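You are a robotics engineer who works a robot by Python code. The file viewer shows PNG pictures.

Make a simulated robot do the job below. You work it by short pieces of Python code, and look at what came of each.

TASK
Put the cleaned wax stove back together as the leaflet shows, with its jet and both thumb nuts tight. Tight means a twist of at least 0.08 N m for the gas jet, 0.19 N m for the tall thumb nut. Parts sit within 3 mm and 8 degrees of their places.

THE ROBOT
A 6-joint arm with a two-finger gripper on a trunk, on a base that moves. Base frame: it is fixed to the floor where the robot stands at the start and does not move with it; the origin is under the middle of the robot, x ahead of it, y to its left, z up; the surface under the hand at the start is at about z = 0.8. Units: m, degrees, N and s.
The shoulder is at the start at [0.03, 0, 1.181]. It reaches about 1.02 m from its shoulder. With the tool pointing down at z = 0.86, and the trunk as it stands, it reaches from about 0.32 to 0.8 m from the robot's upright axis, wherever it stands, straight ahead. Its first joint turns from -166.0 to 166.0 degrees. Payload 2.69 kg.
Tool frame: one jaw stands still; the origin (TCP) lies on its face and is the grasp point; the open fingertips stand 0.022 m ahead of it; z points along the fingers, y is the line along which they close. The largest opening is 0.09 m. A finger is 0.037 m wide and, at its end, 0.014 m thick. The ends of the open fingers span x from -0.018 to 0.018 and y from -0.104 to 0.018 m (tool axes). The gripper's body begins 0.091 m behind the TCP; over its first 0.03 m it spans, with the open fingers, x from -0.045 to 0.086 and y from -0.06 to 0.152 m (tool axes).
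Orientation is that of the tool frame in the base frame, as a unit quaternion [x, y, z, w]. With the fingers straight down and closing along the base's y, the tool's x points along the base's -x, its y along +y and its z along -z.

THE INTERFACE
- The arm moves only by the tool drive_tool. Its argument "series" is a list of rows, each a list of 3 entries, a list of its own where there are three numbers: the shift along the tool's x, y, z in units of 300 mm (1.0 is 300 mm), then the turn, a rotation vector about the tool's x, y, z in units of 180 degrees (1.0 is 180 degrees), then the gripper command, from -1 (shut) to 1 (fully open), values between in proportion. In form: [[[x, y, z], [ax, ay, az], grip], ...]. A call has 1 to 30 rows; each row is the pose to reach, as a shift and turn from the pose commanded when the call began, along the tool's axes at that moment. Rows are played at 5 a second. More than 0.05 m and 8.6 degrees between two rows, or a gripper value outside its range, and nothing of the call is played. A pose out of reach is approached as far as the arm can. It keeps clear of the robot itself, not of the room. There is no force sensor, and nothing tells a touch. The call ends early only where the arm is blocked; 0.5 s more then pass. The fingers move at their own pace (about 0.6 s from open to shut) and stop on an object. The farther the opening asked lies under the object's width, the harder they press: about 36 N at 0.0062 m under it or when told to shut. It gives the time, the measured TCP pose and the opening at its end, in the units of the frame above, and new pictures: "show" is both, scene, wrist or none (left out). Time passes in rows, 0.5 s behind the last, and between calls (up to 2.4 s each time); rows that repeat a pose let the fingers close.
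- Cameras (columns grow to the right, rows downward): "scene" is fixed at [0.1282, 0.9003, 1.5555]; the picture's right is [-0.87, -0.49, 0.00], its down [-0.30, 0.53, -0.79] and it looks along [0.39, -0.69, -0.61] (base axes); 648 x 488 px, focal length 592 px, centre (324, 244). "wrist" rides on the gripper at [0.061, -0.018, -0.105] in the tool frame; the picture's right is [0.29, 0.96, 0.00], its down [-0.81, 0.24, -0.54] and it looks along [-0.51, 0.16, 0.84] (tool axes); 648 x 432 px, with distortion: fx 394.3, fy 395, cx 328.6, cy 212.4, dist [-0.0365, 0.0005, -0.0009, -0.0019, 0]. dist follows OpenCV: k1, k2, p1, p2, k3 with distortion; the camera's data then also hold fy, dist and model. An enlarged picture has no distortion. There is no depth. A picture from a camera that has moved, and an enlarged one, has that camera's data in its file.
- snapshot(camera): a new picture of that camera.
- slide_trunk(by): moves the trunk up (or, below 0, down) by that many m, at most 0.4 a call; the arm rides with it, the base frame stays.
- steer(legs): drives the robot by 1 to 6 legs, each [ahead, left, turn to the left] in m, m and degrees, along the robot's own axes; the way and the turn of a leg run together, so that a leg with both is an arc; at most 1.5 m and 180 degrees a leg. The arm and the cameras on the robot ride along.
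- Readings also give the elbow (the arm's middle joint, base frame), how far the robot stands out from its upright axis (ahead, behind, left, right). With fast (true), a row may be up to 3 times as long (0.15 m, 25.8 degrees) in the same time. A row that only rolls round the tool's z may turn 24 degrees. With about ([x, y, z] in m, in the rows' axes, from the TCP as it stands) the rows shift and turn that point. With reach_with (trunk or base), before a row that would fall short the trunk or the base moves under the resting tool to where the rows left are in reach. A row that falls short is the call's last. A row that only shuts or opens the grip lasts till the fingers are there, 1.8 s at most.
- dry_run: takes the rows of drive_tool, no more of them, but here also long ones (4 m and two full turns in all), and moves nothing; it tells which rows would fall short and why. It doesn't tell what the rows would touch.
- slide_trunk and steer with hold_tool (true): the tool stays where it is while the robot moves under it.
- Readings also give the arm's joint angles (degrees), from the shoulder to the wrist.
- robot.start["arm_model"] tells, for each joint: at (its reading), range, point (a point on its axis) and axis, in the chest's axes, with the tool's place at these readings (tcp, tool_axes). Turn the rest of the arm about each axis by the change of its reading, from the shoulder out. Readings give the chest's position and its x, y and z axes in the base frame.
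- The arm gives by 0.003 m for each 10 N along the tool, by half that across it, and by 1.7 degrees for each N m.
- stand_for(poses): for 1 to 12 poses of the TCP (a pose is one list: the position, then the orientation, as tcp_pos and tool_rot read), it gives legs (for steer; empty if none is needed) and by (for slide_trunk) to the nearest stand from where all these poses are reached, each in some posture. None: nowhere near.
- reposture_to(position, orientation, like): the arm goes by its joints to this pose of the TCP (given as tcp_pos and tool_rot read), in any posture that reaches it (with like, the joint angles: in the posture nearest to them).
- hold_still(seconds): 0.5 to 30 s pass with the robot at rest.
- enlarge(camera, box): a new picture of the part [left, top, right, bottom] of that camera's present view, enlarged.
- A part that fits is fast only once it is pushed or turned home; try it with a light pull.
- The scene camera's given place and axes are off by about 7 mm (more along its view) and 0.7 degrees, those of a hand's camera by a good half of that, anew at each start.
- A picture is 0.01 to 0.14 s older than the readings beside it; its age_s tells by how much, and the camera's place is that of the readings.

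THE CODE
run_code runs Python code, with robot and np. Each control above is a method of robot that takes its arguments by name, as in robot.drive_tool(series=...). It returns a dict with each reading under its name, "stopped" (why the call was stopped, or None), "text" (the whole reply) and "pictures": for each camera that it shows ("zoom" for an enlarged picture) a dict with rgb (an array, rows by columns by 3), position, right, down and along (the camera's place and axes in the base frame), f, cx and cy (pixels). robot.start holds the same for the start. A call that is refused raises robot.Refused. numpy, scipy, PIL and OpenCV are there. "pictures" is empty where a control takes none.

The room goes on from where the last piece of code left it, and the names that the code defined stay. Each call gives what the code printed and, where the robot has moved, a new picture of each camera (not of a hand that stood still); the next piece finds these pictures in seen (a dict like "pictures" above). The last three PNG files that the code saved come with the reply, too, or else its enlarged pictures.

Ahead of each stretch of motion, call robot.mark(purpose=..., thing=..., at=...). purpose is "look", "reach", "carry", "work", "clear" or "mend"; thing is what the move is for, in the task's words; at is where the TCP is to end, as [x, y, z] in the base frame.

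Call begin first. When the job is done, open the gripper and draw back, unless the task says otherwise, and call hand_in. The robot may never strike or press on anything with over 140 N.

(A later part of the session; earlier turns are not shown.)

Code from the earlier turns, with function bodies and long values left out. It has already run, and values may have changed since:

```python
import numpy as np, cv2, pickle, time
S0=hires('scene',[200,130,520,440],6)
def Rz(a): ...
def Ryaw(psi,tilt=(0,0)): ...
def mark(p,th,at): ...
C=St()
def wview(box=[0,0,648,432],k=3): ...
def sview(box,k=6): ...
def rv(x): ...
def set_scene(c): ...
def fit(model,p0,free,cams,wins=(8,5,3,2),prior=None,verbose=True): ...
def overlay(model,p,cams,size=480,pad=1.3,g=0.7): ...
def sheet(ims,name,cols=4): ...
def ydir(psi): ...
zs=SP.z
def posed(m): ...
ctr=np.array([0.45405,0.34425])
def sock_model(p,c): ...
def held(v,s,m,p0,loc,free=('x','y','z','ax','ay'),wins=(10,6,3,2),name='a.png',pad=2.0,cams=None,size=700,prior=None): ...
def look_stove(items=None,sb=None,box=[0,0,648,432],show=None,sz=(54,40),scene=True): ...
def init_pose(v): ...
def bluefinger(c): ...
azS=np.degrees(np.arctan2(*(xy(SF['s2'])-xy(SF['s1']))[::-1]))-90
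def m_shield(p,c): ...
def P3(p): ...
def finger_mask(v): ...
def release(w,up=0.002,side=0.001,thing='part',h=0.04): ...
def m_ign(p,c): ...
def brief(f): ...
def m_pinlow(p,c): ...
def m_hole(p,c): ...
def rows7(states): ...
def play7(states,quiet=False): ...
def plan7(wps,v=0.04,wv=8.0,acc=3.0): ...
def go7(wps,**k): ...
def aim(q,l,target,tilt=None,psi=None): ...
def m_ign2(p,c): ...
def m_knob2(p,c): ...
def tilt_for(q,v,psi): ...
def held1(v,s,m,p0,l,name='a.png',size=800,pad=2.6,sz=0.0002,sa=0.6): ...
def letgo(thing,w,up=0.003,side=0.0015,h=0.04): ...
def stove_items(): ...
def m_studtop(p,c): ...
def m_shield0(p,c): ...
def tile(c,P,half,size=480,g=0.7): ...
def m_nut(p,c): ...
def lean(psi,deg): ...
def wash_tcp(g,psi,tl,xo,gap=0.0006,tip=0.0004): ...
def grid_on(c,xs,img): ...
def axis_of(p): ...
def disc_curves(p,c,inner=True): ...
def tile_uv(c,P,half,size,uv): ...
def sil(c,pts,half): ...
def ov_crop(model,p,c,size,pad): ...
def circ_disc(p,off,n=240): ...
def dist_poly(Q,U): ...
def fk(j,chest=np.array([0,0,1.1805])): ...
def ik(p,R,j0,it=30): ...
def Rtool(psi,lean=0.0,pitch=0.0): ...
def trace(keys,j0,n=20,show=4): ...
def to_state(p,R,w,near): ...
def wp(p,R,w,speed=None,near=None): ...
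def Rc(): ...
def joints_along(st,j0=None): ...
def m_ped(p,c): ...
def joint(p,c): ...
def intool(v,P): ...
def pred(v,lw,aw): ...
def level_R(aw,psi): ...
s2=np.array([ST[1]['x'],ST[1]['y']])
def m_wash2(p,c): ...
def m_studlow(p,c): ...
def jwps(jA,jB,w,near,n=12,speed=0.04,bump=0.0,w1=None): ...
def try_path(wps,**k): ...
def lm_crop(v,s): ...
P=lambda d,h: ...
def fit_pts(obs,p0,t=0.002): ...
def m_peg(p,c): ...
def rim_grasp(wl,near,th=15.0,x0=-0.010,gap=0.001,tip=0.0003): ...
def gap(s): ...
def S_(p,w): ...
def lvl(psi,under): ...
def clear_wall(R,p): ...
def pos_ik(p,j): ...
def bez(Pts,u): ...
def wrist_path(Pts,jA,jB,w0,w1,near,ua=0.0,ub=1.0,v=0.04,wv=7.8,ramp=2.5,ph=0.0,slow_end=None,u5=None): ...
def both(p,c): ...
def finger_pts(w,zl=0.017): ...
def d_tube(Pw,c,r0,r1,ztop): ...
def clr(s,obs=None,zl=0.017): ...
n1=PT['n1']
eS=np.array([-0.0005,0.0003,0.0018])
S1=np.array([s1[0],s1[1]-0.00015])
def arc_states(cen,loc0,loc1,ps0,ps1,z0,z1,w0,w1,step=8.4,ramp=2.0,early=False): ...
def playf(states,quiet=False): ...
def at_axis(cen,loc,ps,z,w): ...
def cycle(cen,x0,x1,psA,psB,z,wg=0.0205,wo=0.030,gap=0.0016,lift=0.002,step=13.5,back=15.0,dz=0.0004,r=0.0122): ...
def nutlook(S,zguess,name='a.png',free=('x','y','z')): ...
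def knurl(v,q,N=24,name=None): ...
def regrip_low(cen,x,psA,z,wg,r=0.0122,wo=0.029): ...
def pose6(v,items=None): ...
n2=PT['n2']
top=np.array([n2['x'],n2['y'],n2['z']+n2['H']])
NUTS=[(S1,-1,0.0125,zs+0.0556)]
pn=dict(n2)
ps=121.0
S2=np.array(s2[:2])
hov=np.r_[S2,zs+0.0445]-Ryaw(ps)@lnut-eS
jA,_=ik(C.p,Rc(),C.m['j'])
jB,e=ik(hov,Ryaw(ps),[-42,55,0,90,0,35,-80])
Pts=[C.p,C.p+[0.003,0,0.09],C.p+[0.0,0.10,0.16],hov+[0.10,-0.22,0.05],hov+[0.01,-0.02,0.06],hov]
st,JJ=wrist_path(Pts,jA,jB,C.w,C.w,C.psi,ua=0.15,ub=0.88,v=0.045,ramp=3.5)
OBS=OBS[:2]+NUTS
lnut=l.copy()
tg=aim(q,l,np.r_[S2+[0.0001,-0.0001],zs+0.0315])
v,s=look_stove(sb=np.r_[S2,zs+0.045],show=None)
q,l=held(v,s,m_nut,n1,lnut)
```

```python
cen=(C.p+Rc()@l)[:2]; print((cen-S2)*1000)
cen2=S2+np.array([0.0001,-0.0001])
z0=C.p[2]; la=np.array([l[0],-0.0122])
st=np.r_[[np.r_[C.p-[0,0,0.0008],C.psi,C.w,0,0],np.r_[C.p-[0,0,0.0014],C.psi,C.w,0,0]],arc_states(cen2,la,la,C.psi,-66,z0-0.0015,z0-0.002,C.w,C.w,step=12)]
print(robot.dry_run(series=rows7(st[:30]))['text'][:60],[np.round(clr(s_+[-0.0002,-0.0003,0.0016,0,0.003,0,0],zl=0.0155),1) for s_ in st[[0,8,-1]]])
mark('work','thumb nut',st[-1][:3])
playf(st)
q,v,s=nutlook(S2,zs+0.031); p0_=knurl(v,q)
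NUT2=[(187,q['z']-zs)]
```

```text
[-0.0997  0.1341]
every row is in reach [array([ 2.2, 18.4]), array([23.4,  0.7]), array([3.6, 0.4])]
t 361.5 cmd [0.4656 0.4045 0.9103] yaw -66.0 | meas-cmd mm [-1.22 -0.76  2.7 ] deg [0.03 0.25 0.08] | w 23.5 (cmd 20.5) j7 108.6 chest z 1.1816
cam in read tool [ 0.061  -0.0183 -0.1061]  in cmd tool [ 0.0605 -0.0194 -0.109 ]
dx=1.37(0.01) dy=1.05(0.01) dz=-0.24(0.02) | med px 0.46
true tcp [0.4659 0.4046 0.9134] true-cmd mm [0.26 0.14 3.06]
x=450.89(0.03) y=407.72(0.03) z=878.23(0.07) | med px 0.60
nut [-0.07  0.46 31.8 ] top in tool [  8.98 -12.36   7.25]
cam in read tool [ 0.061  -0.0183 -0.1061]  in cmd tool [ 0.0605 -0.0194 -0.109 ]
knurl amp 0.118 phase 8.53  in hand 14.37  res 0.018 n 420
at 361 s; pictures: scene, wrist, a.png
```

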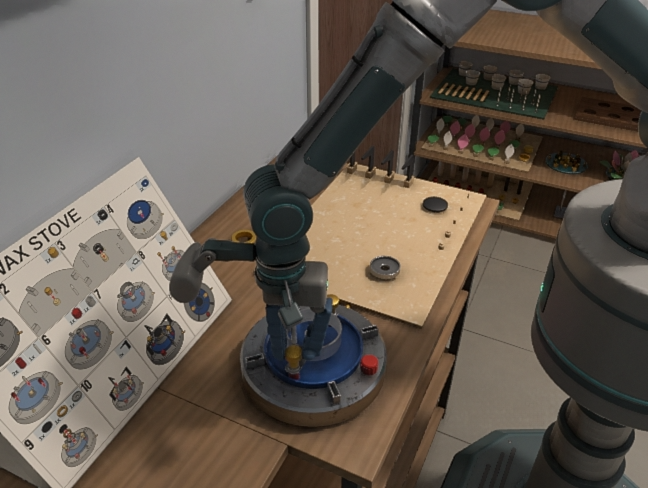

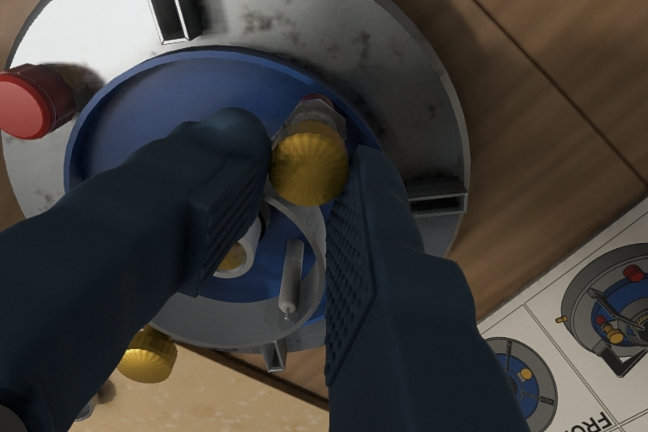

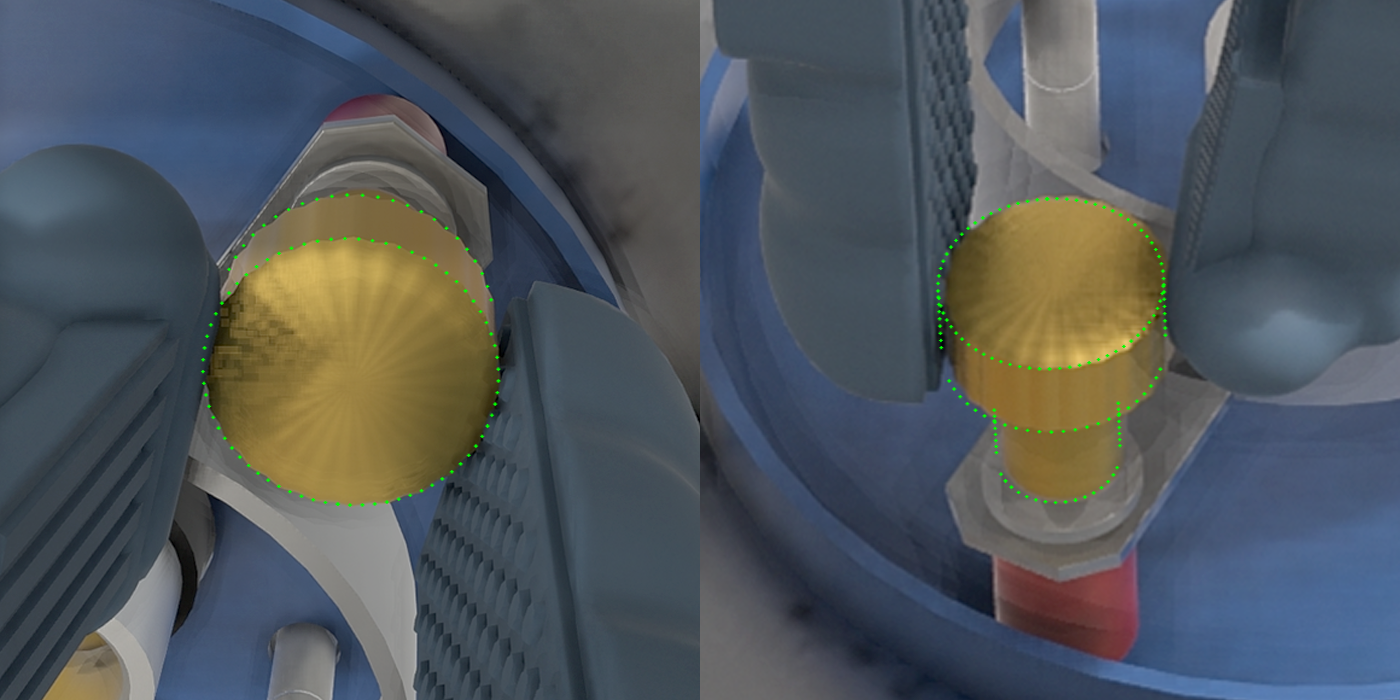

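```python
def zscene(s,S,zg):
    p0=dict(n1); p0.update(x=S[0],y=S[1],z=zg)
    def top_only(p,c): return m_nut(p,c)[:2]
    return (fit(top_only,p0,['z'],[s],wins=(8,4,2),verbose=False)['z']-zs)*1000
print(zscene(s,S2,zs+0.031))
zc_=zs+0.0652
for k in range(2):
    st=cycle(cen2,0.009,0.009,122,-66,zc_,lift=0.0022,step=14,back=17,dz=0.0005); playf(st)
q,v,s=nutlook(S2,zs+0.0303); p1_=knurl(v,q); print('exp',(p0_[1]-2*188)%15,zscene(s,S2,zs+0.030),len(st))
NUT2.append((NUT2[-1][0]+376,q['z']-zs))
```

```text
31.471689197329123
t 369.1 cmd [0.4659 0.4039 0.9116] yaw -66.0 | meas-cmd mm [-0.97 -0.9   0.16] deg [ 0.22  0.13 -0.33] | w 23.5 (cmd 20.5) j7 108.9 chest z 1.1818
t 376.6 cmd [0.4659 0.4039 0.9116] yaw -66.0 | meas-cmd mm [-0.97 -1.4   1.46] deg [-0.1   0.06 -0.33] | w 23.5 (cmd 20.5) j7 109.2 chest z 1.1800
cam in read tool [ 0.0622 -0.019  -0.1068]  in cmd tool [ 0.0615 -0.02   -0.1083]
dx=1.31(0.01) dy=1.16(0.01) dz=-0.17(0.02) | med px 0.48
true tcp [0.4658 0.4039 0.9139] true-cmd mm [-0.1  -0.01  2.3 ]
x=450.55(0.03) y=407.70(0.03) z=877.19(0.08) | med px 0.60
nut [-0.41  0.44 30.75] top in tool [  9.65 -12.36   8.79]
cam in read tool [ 0.0622 -0.019  -0.1068]  in cmd tool [ 0.0615 -0.02   -0.1083]
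knurl amp 0.118 phase 7.83  in hand 14.08  res 0.017 n 420
exp 13.36672484309804 30.274837686422917 32
at 377 s; pictures: scene, wrist, a.png
```

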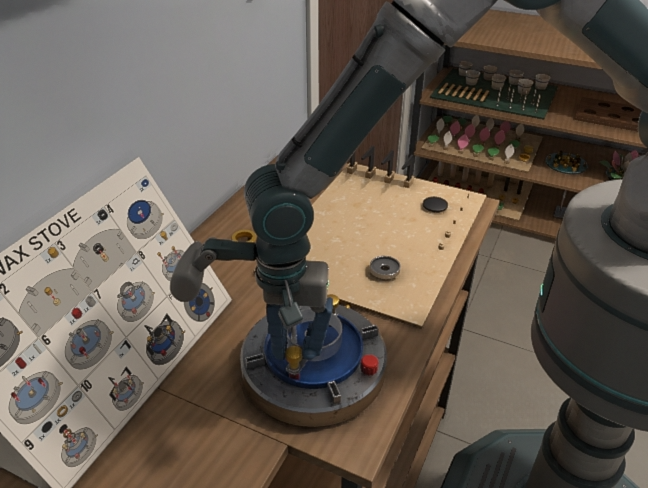

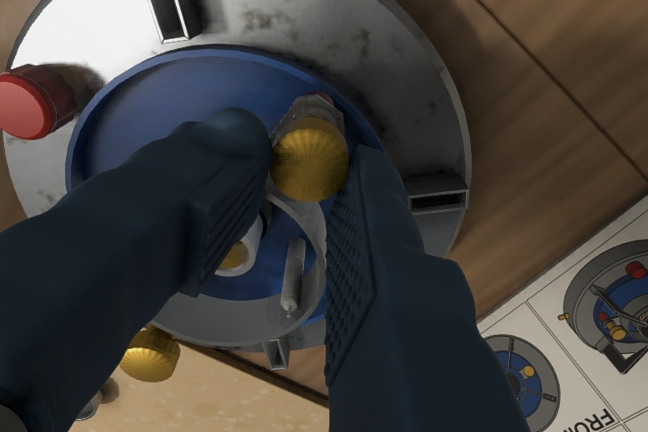

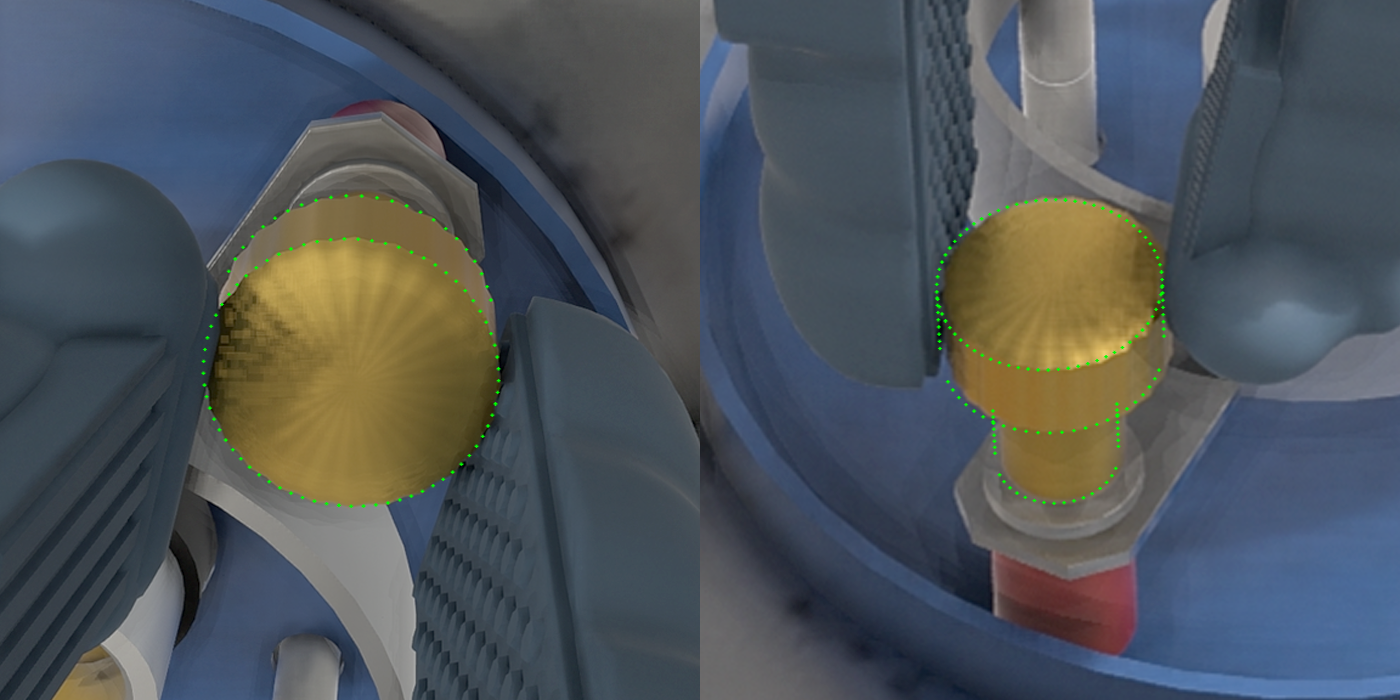

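```python
zc_=zs+0.0649
for k in range(4):
    st=cycle(cen2,0.009,0.009,122,-66,zc_,lift=0.0022,step=15.7,back=18.8,dz=0.0005); playf(st)
q,v,s=nutlook(S2,zs+0.0283); p2_=knurl(v,q); print('exp',(p1_[1]-4*188+4*0.35)%15,zscene(s,S2,zs+0.028),len(st))
NUT2.append((NUT2[-1][0]+752,q['z']-zs))
```

```text
t 383.0 cmd [0.4659 0.4039 0.9113] yaw -66.0 | meas-cmd mm [-1.57 -0.5   2.06] deg [-0.13  0.22 -0.33] | w 23.5 (cmd 20.5) j7 108.9 chest z 1.1800
t 389.6 cmd [0.4659 0.4039 0.9113] yaw -66.0 | meas-cmd mm [-1.97 -0.6   2.56] deg [-0.    0.41 -0.17] | w 23.0 (cmd 20.5) j7 108.6 chest z 1.1800
t 396.2 cmd [0.4659 0.4039 0.9113] yaw -66.0 | meas-cmd mm [-1.97 -0.9   2.86] deg [ 0.15  0.45 -0.33] | w 22.7 (cmd 20.5) j7 108.6 chest z 1.1800
t 402.8 cmd [0.4659 0.4039 0.9113] yaw -66.0 | meas-cmd mm [-2.17 -0.4   2.26] deg [-0.13  0.22 -0.17] | w 22.7 (cmd 20.5) j7 109.2 chest z 1.1800
cam in read tool [ 0.062  -0.0191 -0.1048]  in cmd tool [ 0.0626 -0.0206 -0.1072]
dx=0.94(0.03) dy=1.29(0.02) dz=1.02(0.03) | med px 0.69
true tcp [0.4642 0.4049 0.9146] true-cmd mm [-1.65  0.97  3.3 ]
x=448.95(0.03) y=408.26(0.03) z=876.44(0.07) | med px 0.44
nut [-2.01  1.   30.  ] top in tool [  9.29 -12.57  10.26]
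cam in read tool [ 0.062  -0.0191 -0.1048]  in cmd tool [ 0.0626 -0.0206 -0.1072]
knurl amp 0.120 phase 9.91  in hand 1.14  res 0.016 n 420
exp 13.475659343874895 27.908740552538557 29
at 403 s; pictures: scene, wrist, a.png
```

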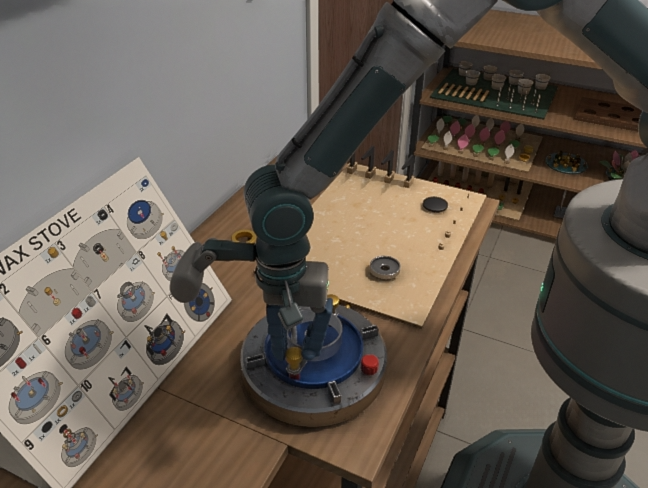

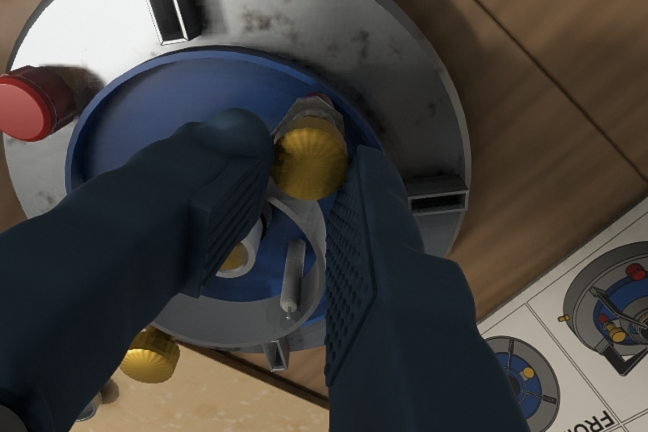

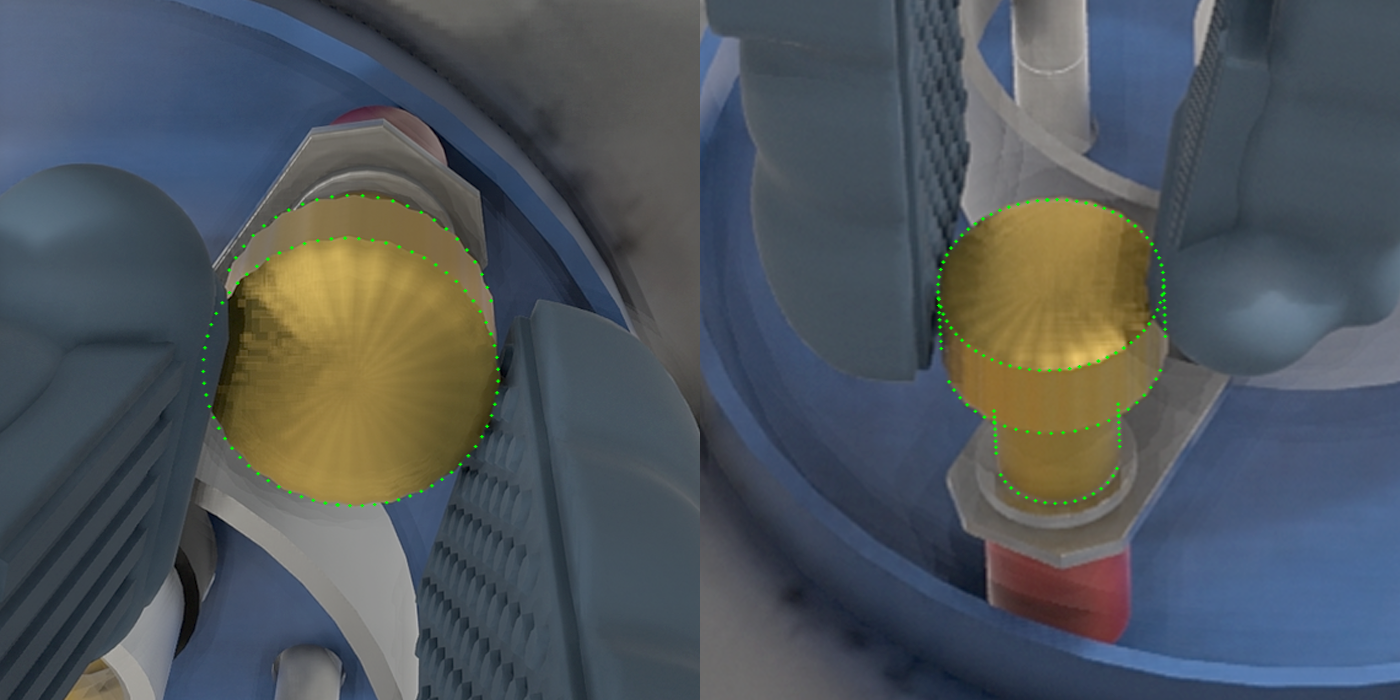

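```python
its=stove_items()
for m_,q_ in its: print(m_.__name__,{k:round(float(x),5) for k,x in q_.items()})
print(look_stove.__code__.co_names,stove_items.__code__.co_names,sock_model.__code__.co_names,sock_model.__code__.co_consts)
sS=set_scene(sview([230,285,392,425],4)); print(sS.img.shape)
def m_stove(p,c,items=None):
    R=Rz(p['az']) if Rz(90)[0,0]<0.5 and abs(Rz(90)[1,0]-1)<1e-6 else rv([0,0,np.radians(p['az'])])
    o=np.r_[ctr[:2],0]; d=np.array([p['dx'],p['dy'],0])
    return [(P_-o)@R.T+o+d for m_,q_ in (items or its) for P_ in m_(q_,c)]
sS.occ=bluefinger(sS)
pS=fit(m_stove,dict(dx=0,dy=0,az=0),['dx','dy','az'],[sS],wins=(10,6,3,2))
sheet(overlay(m_stove,pS,[sS],size=1300,pad=1.05),'a.png')
```

```text
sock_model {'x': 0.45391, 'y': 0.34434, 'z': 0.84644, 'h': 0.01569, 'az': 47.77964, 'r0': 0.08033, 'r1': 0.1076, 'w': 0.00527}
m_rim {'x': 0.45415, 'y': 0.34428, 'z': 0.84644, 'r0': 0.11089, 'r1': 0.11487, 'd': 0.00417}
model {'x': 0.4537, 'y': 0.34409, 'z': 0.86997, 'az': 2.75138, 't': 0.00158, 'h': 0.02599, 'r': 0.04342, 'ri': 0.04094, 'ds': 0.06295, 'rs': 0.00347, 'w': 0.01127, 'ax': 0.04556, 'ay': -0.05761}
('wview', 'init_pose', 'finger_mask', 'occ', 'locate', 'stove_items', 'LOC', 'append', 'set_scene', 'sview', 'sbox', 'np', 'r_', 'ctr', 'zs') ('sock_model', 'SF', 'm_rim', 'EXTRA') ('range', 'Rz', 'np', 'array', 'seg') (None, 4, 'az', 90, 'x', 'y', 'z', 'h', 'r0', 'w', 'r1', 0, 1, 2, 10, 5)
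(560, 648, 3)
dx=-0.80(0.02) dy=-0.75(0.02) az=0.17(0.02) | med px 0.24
at 403 s; pictures: a.png
```

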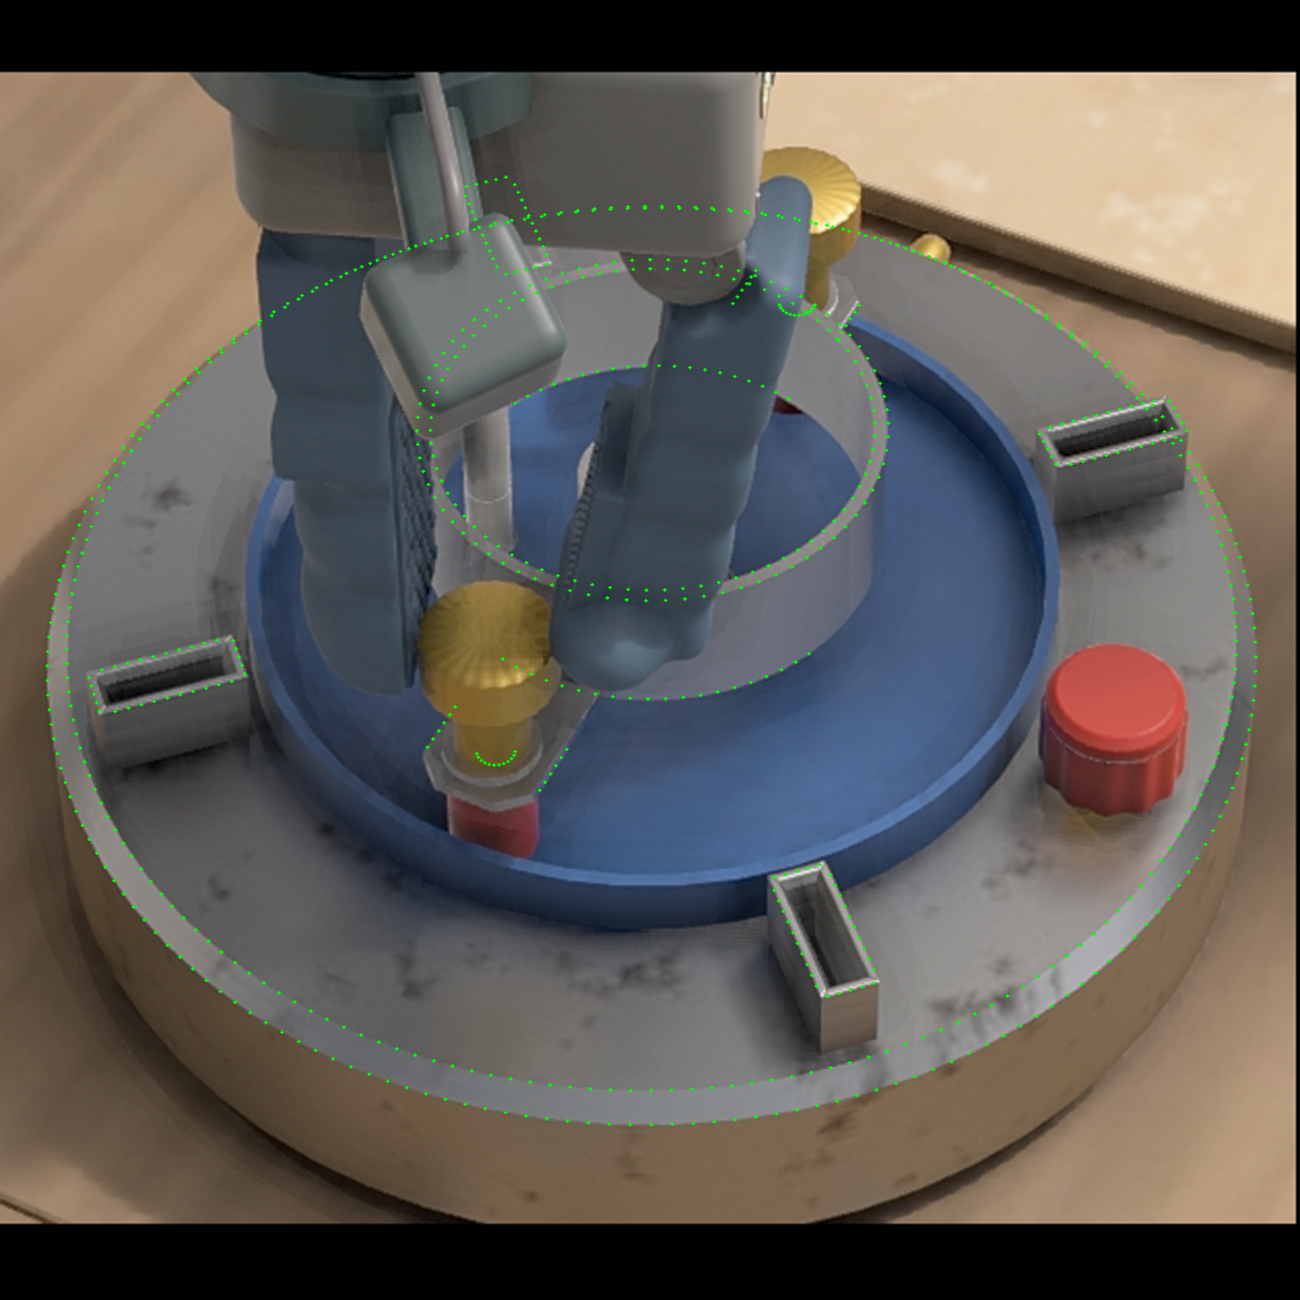

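```python
p00=fit(lambda p,c:m_stove(p,c,its[:2]),dict(dx=0,dy=0,az=0),['dx','dy','az'],[S0],wins=(6,3,2))
p01=fit(lambda p,c:m_stove(p,c,its[:2]),pS,['dx','dy','az'],[sS],wins=(6,3,2))
print(its[0][1] is stove_items()[0][1],its[1][1] is stove_items()[1][1],its[2][1] is stove_items()[2][1],type(ctr),len(ctr))
def shift_stove(dx,dy,az):
    global ctr,S1,S2,azS,OBS,IGN
    R=rv([0,0,np.radians(az)])[:2,:2]; o=np.array(ctr[:2]); T=lambda P_:(np.array(P_[:2])-o)@R.T+o+[dx,dy]
    for m_,q_ in stove_items():
        q_['x'],q_['y']=T((q_['x'],q_['y']))
        if 'az' in q_: q_['az']+=az
    S1=T(S1); S2=T(S2); IGN=T(IGN); azS+=az; ctr=T(o)
    OBS=[(ctr,0.0409,0.0434,zs+0.0496),(IGN,-1,0.0044,zs+0.052),(S1,-1,0.0125,zs+0.0556)]
IGN=np.array([0.4892,0.3459])
shift_stove(p01['dx']-p00['dx'],p01['dy']-p00['dy'],p01['az']-p00['az']); print(ctr,S1,S2,azS)
q,v,s=nutlook(S2,zs+0.0283); p2_=knurl(v,q); print(zscene(s,S2,zs+0.028))
```

```text
dx=-0.04(0.01) dy=-0.03(0.02) az=0.01(0.02) | med px 0.22
dx=-0.82(0.02) dy=-0.81(0.02) az=0.13(0.03) | med px 0.22
True True True <class 'numpy.ndarray'> 2
[0.4533 0.3435] [0.4565 0.2805] [0.45   0.4065] 2.928962039101194
cam in read tool [ 0.062  -0.0191 -0.1048]  in cmd tool [ 0.0626 -0.0206 -0.1072]
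dx=1.54(0.01) dy=0.06(0.01) dz=-0.01(0.02) | med px 0.51
true tcp [0.4648 0.4036 0.9136] true-cmd mm [-1.04 -0.26  2.27]
x=449.76(0.02) y=406.82(0.03) z=874.69(0.06) | med px 0.27
nut [-0.28  0.35 28.26] top in tool [  9.02 -12.47  10.98]
cam in read tool [ 0.062  -0.0191 -0.1048]  in cmd tool [ 0.0626 -0.0206 -0.1072]
knurl amp 0.121 phase 9.95  in hand 1.18  res 0.010 n 420
27.74046183563994
at 403 s; pictures: a.png
```

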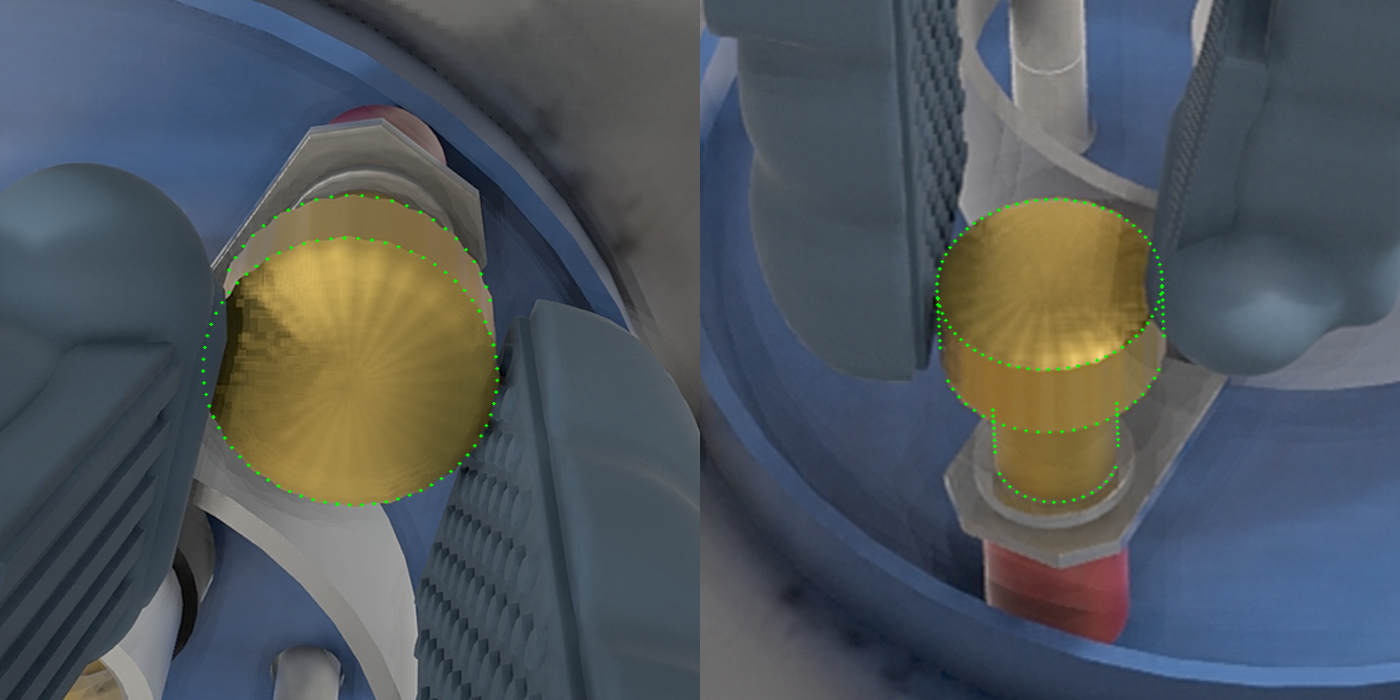

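```python
cen2=S2+np.array([0.0002,0.0])
st=cycle(cen2,0.009,0.009,121,-9,zs+0.0652,wg=0.0200,lift=0.002,step=10,back=15,dz=0.0002)
st[:2,:2]+= (C.p[:2]-st[0,:2])*np.array([[0.3],[0.0]])
print(len(st),[np.round(clr(s_+[-0.0002,0,0.0012,0,0,0,0],obs=OBS[:2],zl=0.0165),1) for s_ in st[[0,5,12,13,14,16,-1]]])
mark('work','thumb nut',st[-1][:3])
playf(st)
q,v,s=nutlook(S2,zs+0.0278); p3_=knurl(v,q); print('exp in hand',(p2_[0]-121+0.5)%15,zscene(s,S2,zs+0.028),pose6(v))
```

```text
33 [array([4.1, 0.3]), array([30.7,  2.3]), array([14. ,  9.6]), array([10.1, 14.8]), array([ 6. , 20.1]), array([ 2.9, 19.5]), array([30.5,  0.3])]
t 410.9 cmd [0.461  0.4171 0.9116] yaw -9.0 | meas-cmd mm [-0.34 -0.02  1.36] deg [ 0.11 -0.01 -0.06] | w 22.9 (cmd 20.0) j7 53.1 chest z 1.1803
cam in read tool [ 0.0631 -0.0194 -0.1058]  in cmd tool [ 0.0635 -0.0196 -0.1072]
dx=0.41(0.03) dy=0.10(0.02) dz=0.24(0.03) | med px 0.37
true tcp [0.4605 0.4169 0.9136] true-cmd mm [-0.56 -0.25  1.96]
x=449.88(0.03) y=406.31(0.02) z=874.04(0.07) | med px 0.47
nut [-0.16 -0.17 27.61] top in tool [  8.84 -12.09  11.58]
cam in read tool [ 0.0631 -0.0194 -0.1058]  in cmd tool [ 0.0635 -0.0196 -0.1072]
knurl amp 0.120 phase 2.03  in hand 10.99  res 0.013 n 420
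exp in hand 9.4457873824024 27.2480933694742 [ 0.2591 -0.1943  0.4073]
at 411 s; pictures: scene, wrist, a.png
```

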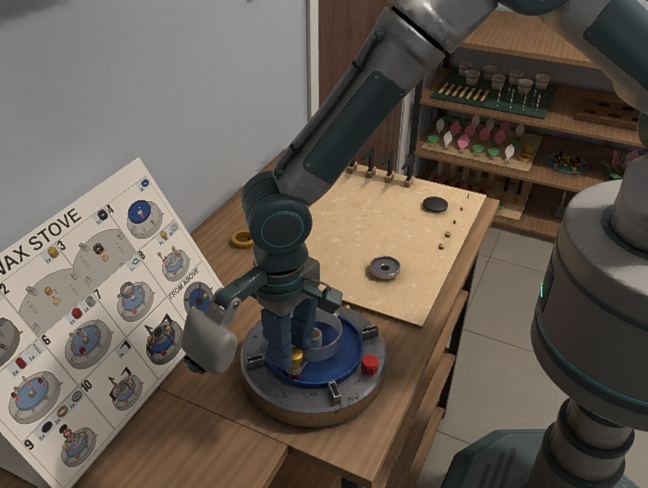

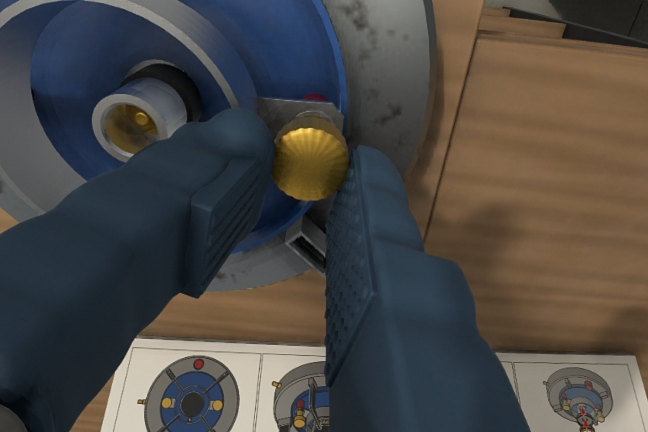

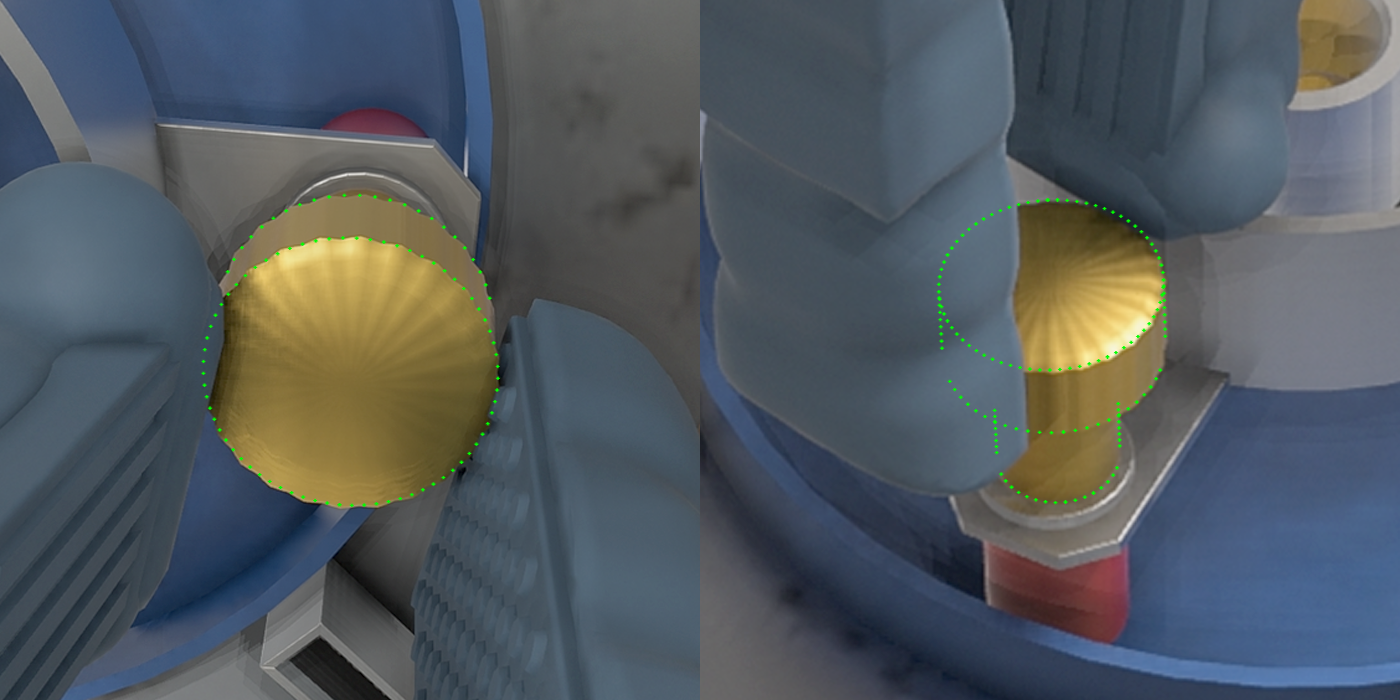

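```python
g2=(0.009,-0.0122)
play7(arc_states(cen2,g2,g2,-9,-31,C.p[2],C.p[2],C.w,C.w,step=5))
q,v,s=nutlook(S2,zs+0.0276); p4_=knurl(v,q); print(zscene(s,S2,zs+0.028),pose6(v))
```

```text
t 412.6 cmd [0.4642 0.4123 0.9116] yaw -31.0 | meas-cmd mm [-0.34 -0.6   1.76] deg [0.2  0.3  0.15] | w 22.9 (cmd 20.0) j7 74.1 chest z 1.1803
cam in read tool [ 0.0626 -0.0184 -0.1046]  in cmd tool [ 0.0618 -0.0193 -0.1068]
dx=0.44(0.01) dy=0.11(0.01) dz=0.25(0.02) | med px 0.39
true tcp [0.4639 0.4121 0.9135] true-cmd mm [-0.31 -0.24  1.83]
x=449.81(0.03) y=406.35(0.03) z=873.89(0.06) | med px 0.43
nut [-0.23 -0.13 27.46] top in tool [  9.12 -12.13  11.68]
cam in read tool [ 0.0626 -0.0184 -0.1046]  in cmd tool [ 0.0618 -0.0193 -0.1068]
knurl amp 0.124 phase 12.54  in hand 13.48  res 0.012 n 420
27.239608740994846 [0.4582 0.2221 0.0263]
at 413 s; pictures: scene, wrist, a.png
```

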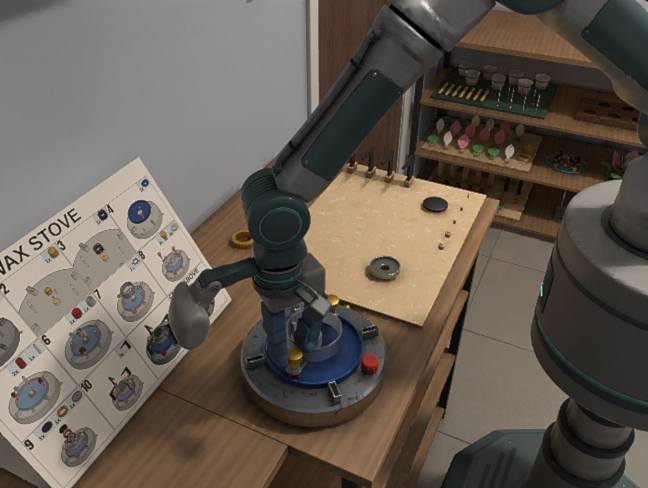

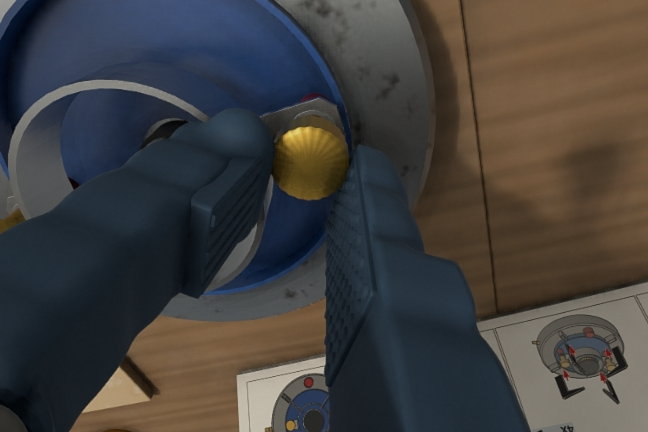

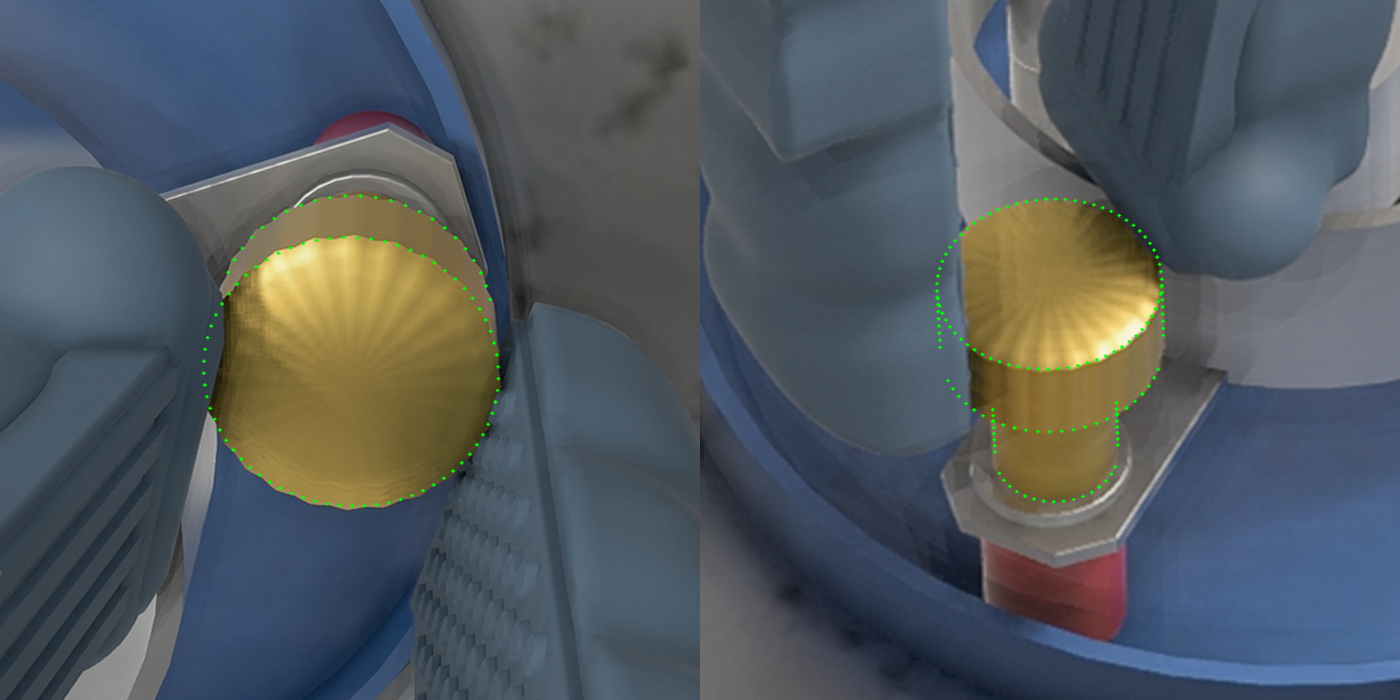

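```python
play7(arc_states(cen2,g2,g2,-31,-43,C.p[2],C.p[2],C.w,C.w,step=4.5))
q,v,s=nutlook(S2,zs+0.0276); p5_=knurl(v,q); print(zscene(s,S2,zs+0.028),pose6(v))
```

```text
t 413.8 cmd [0.4651 0.4093 0.9116] yaw -43.0 | meas-cmd mm [ 0.26 -1.16  0.86] deg [-0.11  0.04  0.29] | w 22.9 (cmd 20.0) j7 85.9 chest z 1.1803
cam in read tool [ 0.0617 -0.018  -0.1055]  in cmd tool [ 0.0607 -0.0188 -0.1064]
dx=-0.28(0.02) dy=0.58(0.01) dz=0.38(0.03) | med px 0.36
true tcp [0.4648 0.4093 0.9133] true-cmd mm [-0.32 -0.01  1.63]
x=449.65(0.03) y=406.62(0.03) z=874.32(0.06) | med px 0.44
nut [-0.39  0.15 27.88] top in tool [  9.39 -12.19  11.02]
cam in read tool [ 0.0617 -0.018  -0.1055]  in cmd tool [ 0.0607 -0.0188 -0.1064]
knurl amp 0.121 phase 2.30  in hand 14.94  res 0.011 n 420
27.30936274679685 [0.2859 0.0888 0.4835]
at 414 s; pictures: scene, wrist, a.png
```

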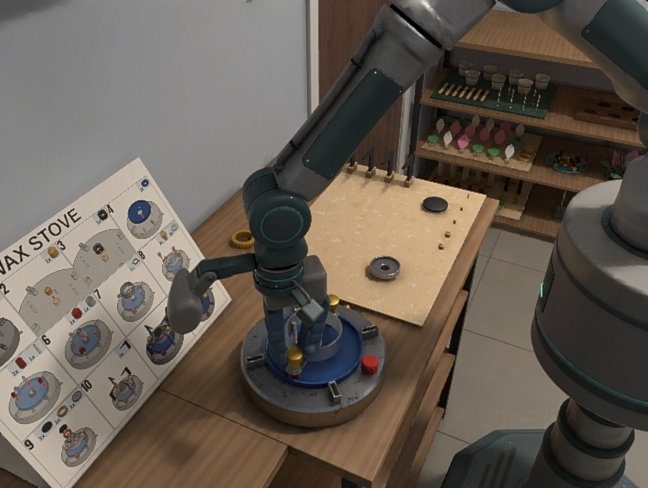

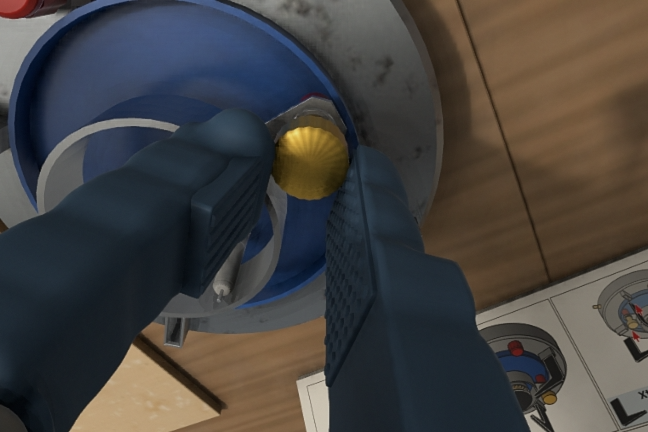

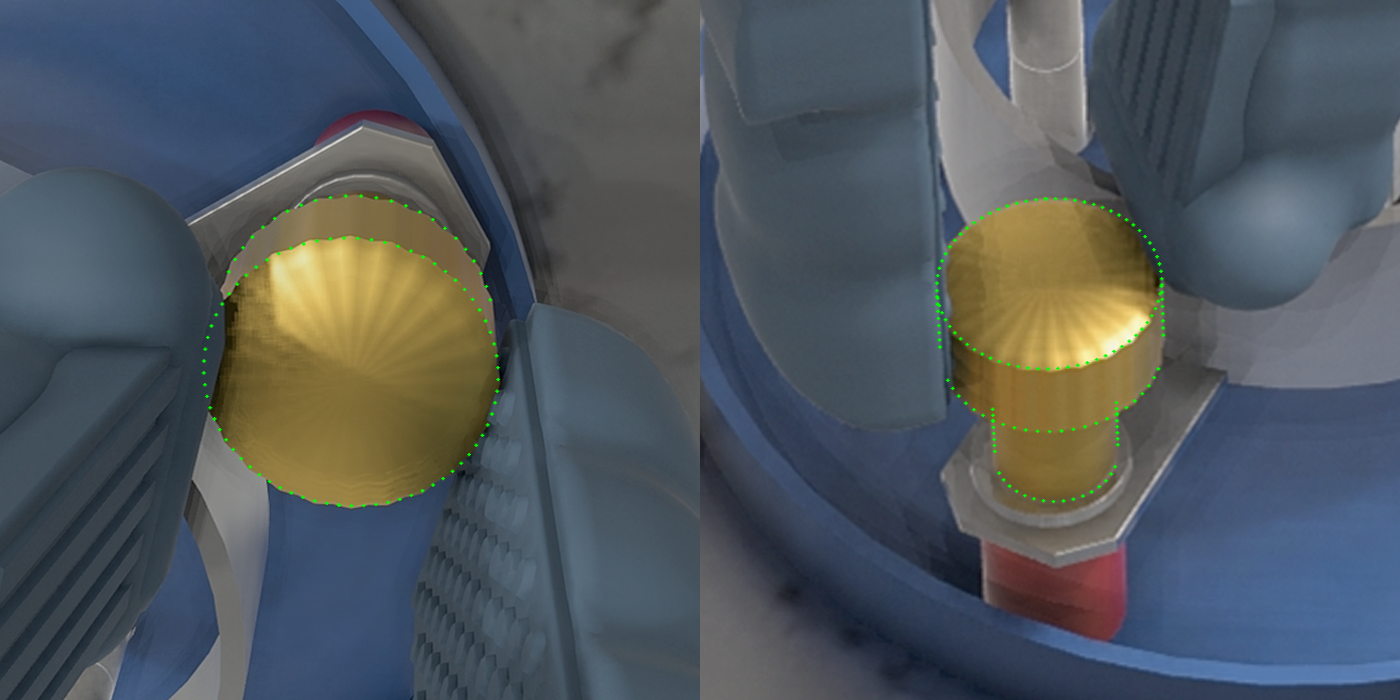

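```python
play7(arc_states(cen2,g2,g2,-43,-56,C.p[2],C.p[2],C.w,C.w,step=4.5))
q,v,s=nutlook(S2,zs+0.0276); p6_=knurl(v,q); print(zscene(s,S2,zs+0.028),pose6(v))
```

```text
t 415.0 cmd [0.4654 0.4058 0.9116] yaw -56.0 | meas-cmd mm [0.31 0.77 2.66] deg [-0.2   0.36  0.31] | w 21.9 (cmd 20.0) j7 98.4 chest z 1.1803
cam in read tool [ 0.0614 -0.0179 -0.1066]  in cmd tool [ 0.0617 -0.0168 -0.1095]
dx=0.06(0.02) dy=-0.75(0.01) dz=-0.49(0.03) | med px 0.40
true tcp [0.4657 0.406  0.9146] true-cmd mm [0.35 0.13 2.95]
x=449.81(0.03) y=406.76(0.03) z=874.28(0.06) | med px 0.43
nut [-0.23  0.29 27.85] top in tool [  9.6  -12.6   12.49]
cam in read tool [ 0.0614 -0.0179 -0.1066]  in cmd tool [ 0.0617 -0.0168 -0.1095]
knurl amp 0.119 phase 6.18  in hand 1.92  res 0.010 n 420
27.32925306826317 [0.1082 0.322  0.496 ]
at 415 s; pictures: scene, wrist, a.png
```

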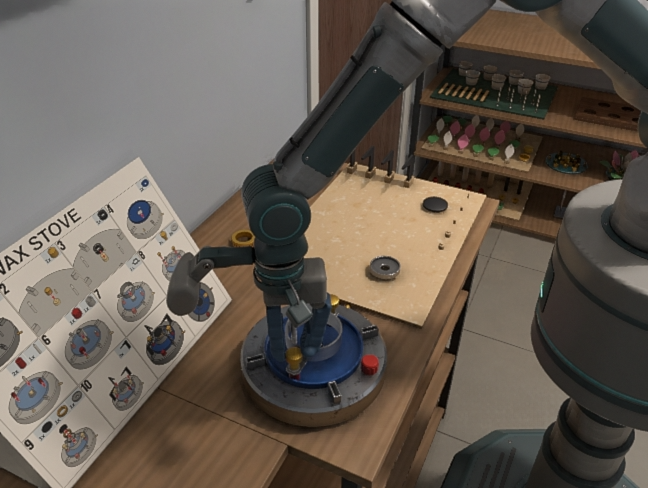

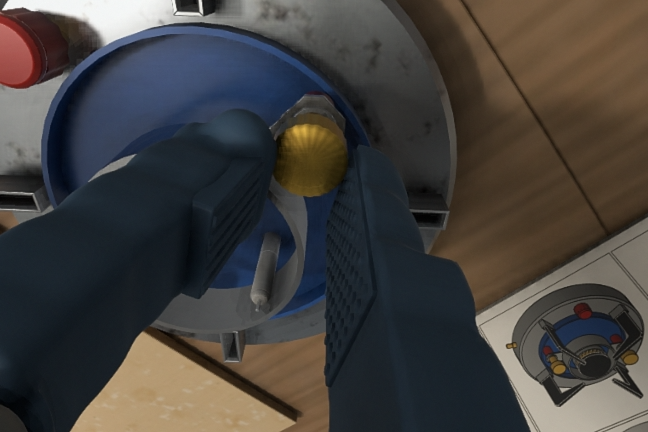

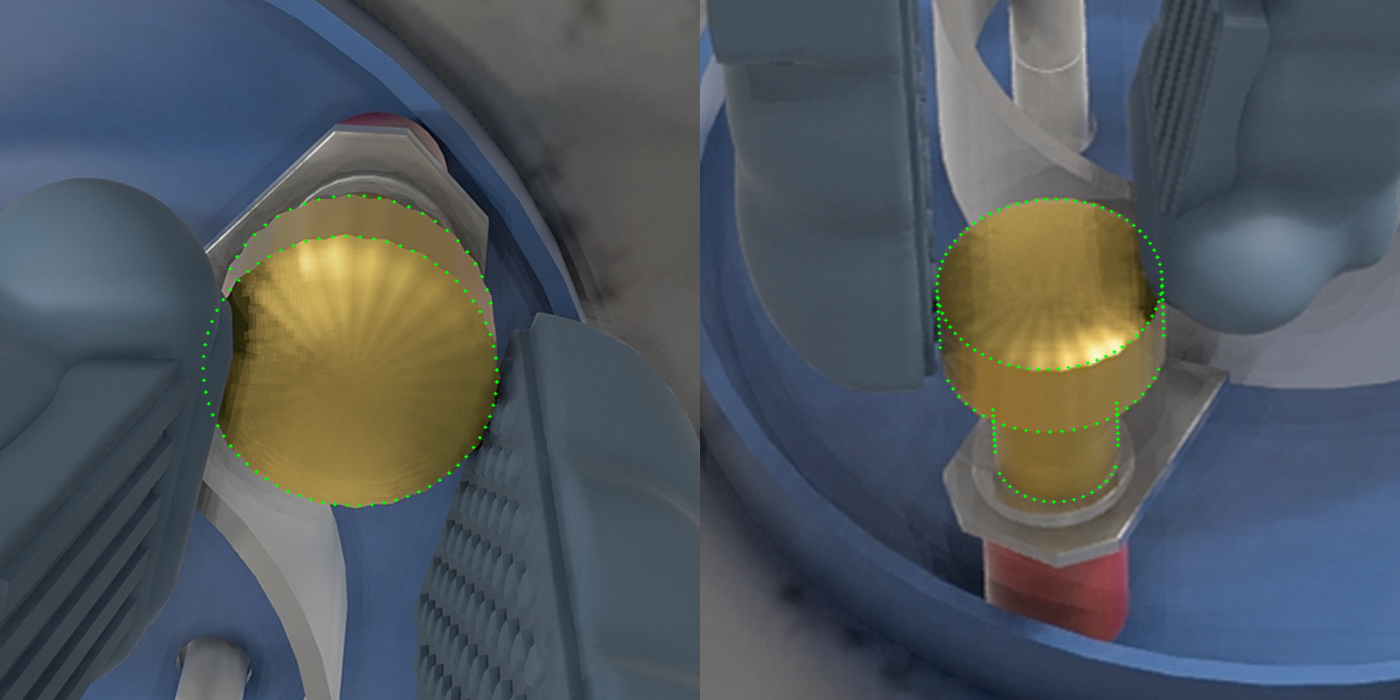

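```python
mark('work','thumb nut',C.p)
play7([np.r_[C.p+ydir(C.psi)*0.0004,C.psi,0.030,0,0]])
q,v,s=nutlook(S2,zs+0.0276); p7_=knurl(v,q); print(zscene(s,S2,zs+0.028),pose6(v))
```

```text
t 415.6 cmd [0.4657 0.4061 0.9116] yaw -56.0 | meas-cmd mm [0.78 0.24 0.56] deg [ 0.15  0.05 -0.31] | w 29.5 (cmd 30.0) j7 99.1 chest z 1.1803
cam in read tool [ 0.0621 -0.0203 -0.1078]  in cmd tool [ 0.0617 -0.0193 -0.1086]
dx=-0.04(0.02) dy=0.30(0.01) dz=-0.32(0.03) | med px 0.43
true tcp [0.4653 0.4063 0.9132] true-cmd mm [-0.41  0.27  1.55]
x=449.55(0.02) y=406.68(0.03) z=874.30(0.06) | med px 0.26
nut [-0.48  0.2  27.86] top in tool [  9.03 -12.91  10.95]
cam in read tool [ 0.0621 -0.0203 -0.1078]  in cmd tool [ 0.0617 -0.0193 -0.1086]
knurl amp 0.120 phase 6.17  in hand 2.46  res 0.013 n 420
27.30178627239055 [ 0.2358  0.0545 -0.1006]
at 416 s; pictures: scene, wrist, a.png
```

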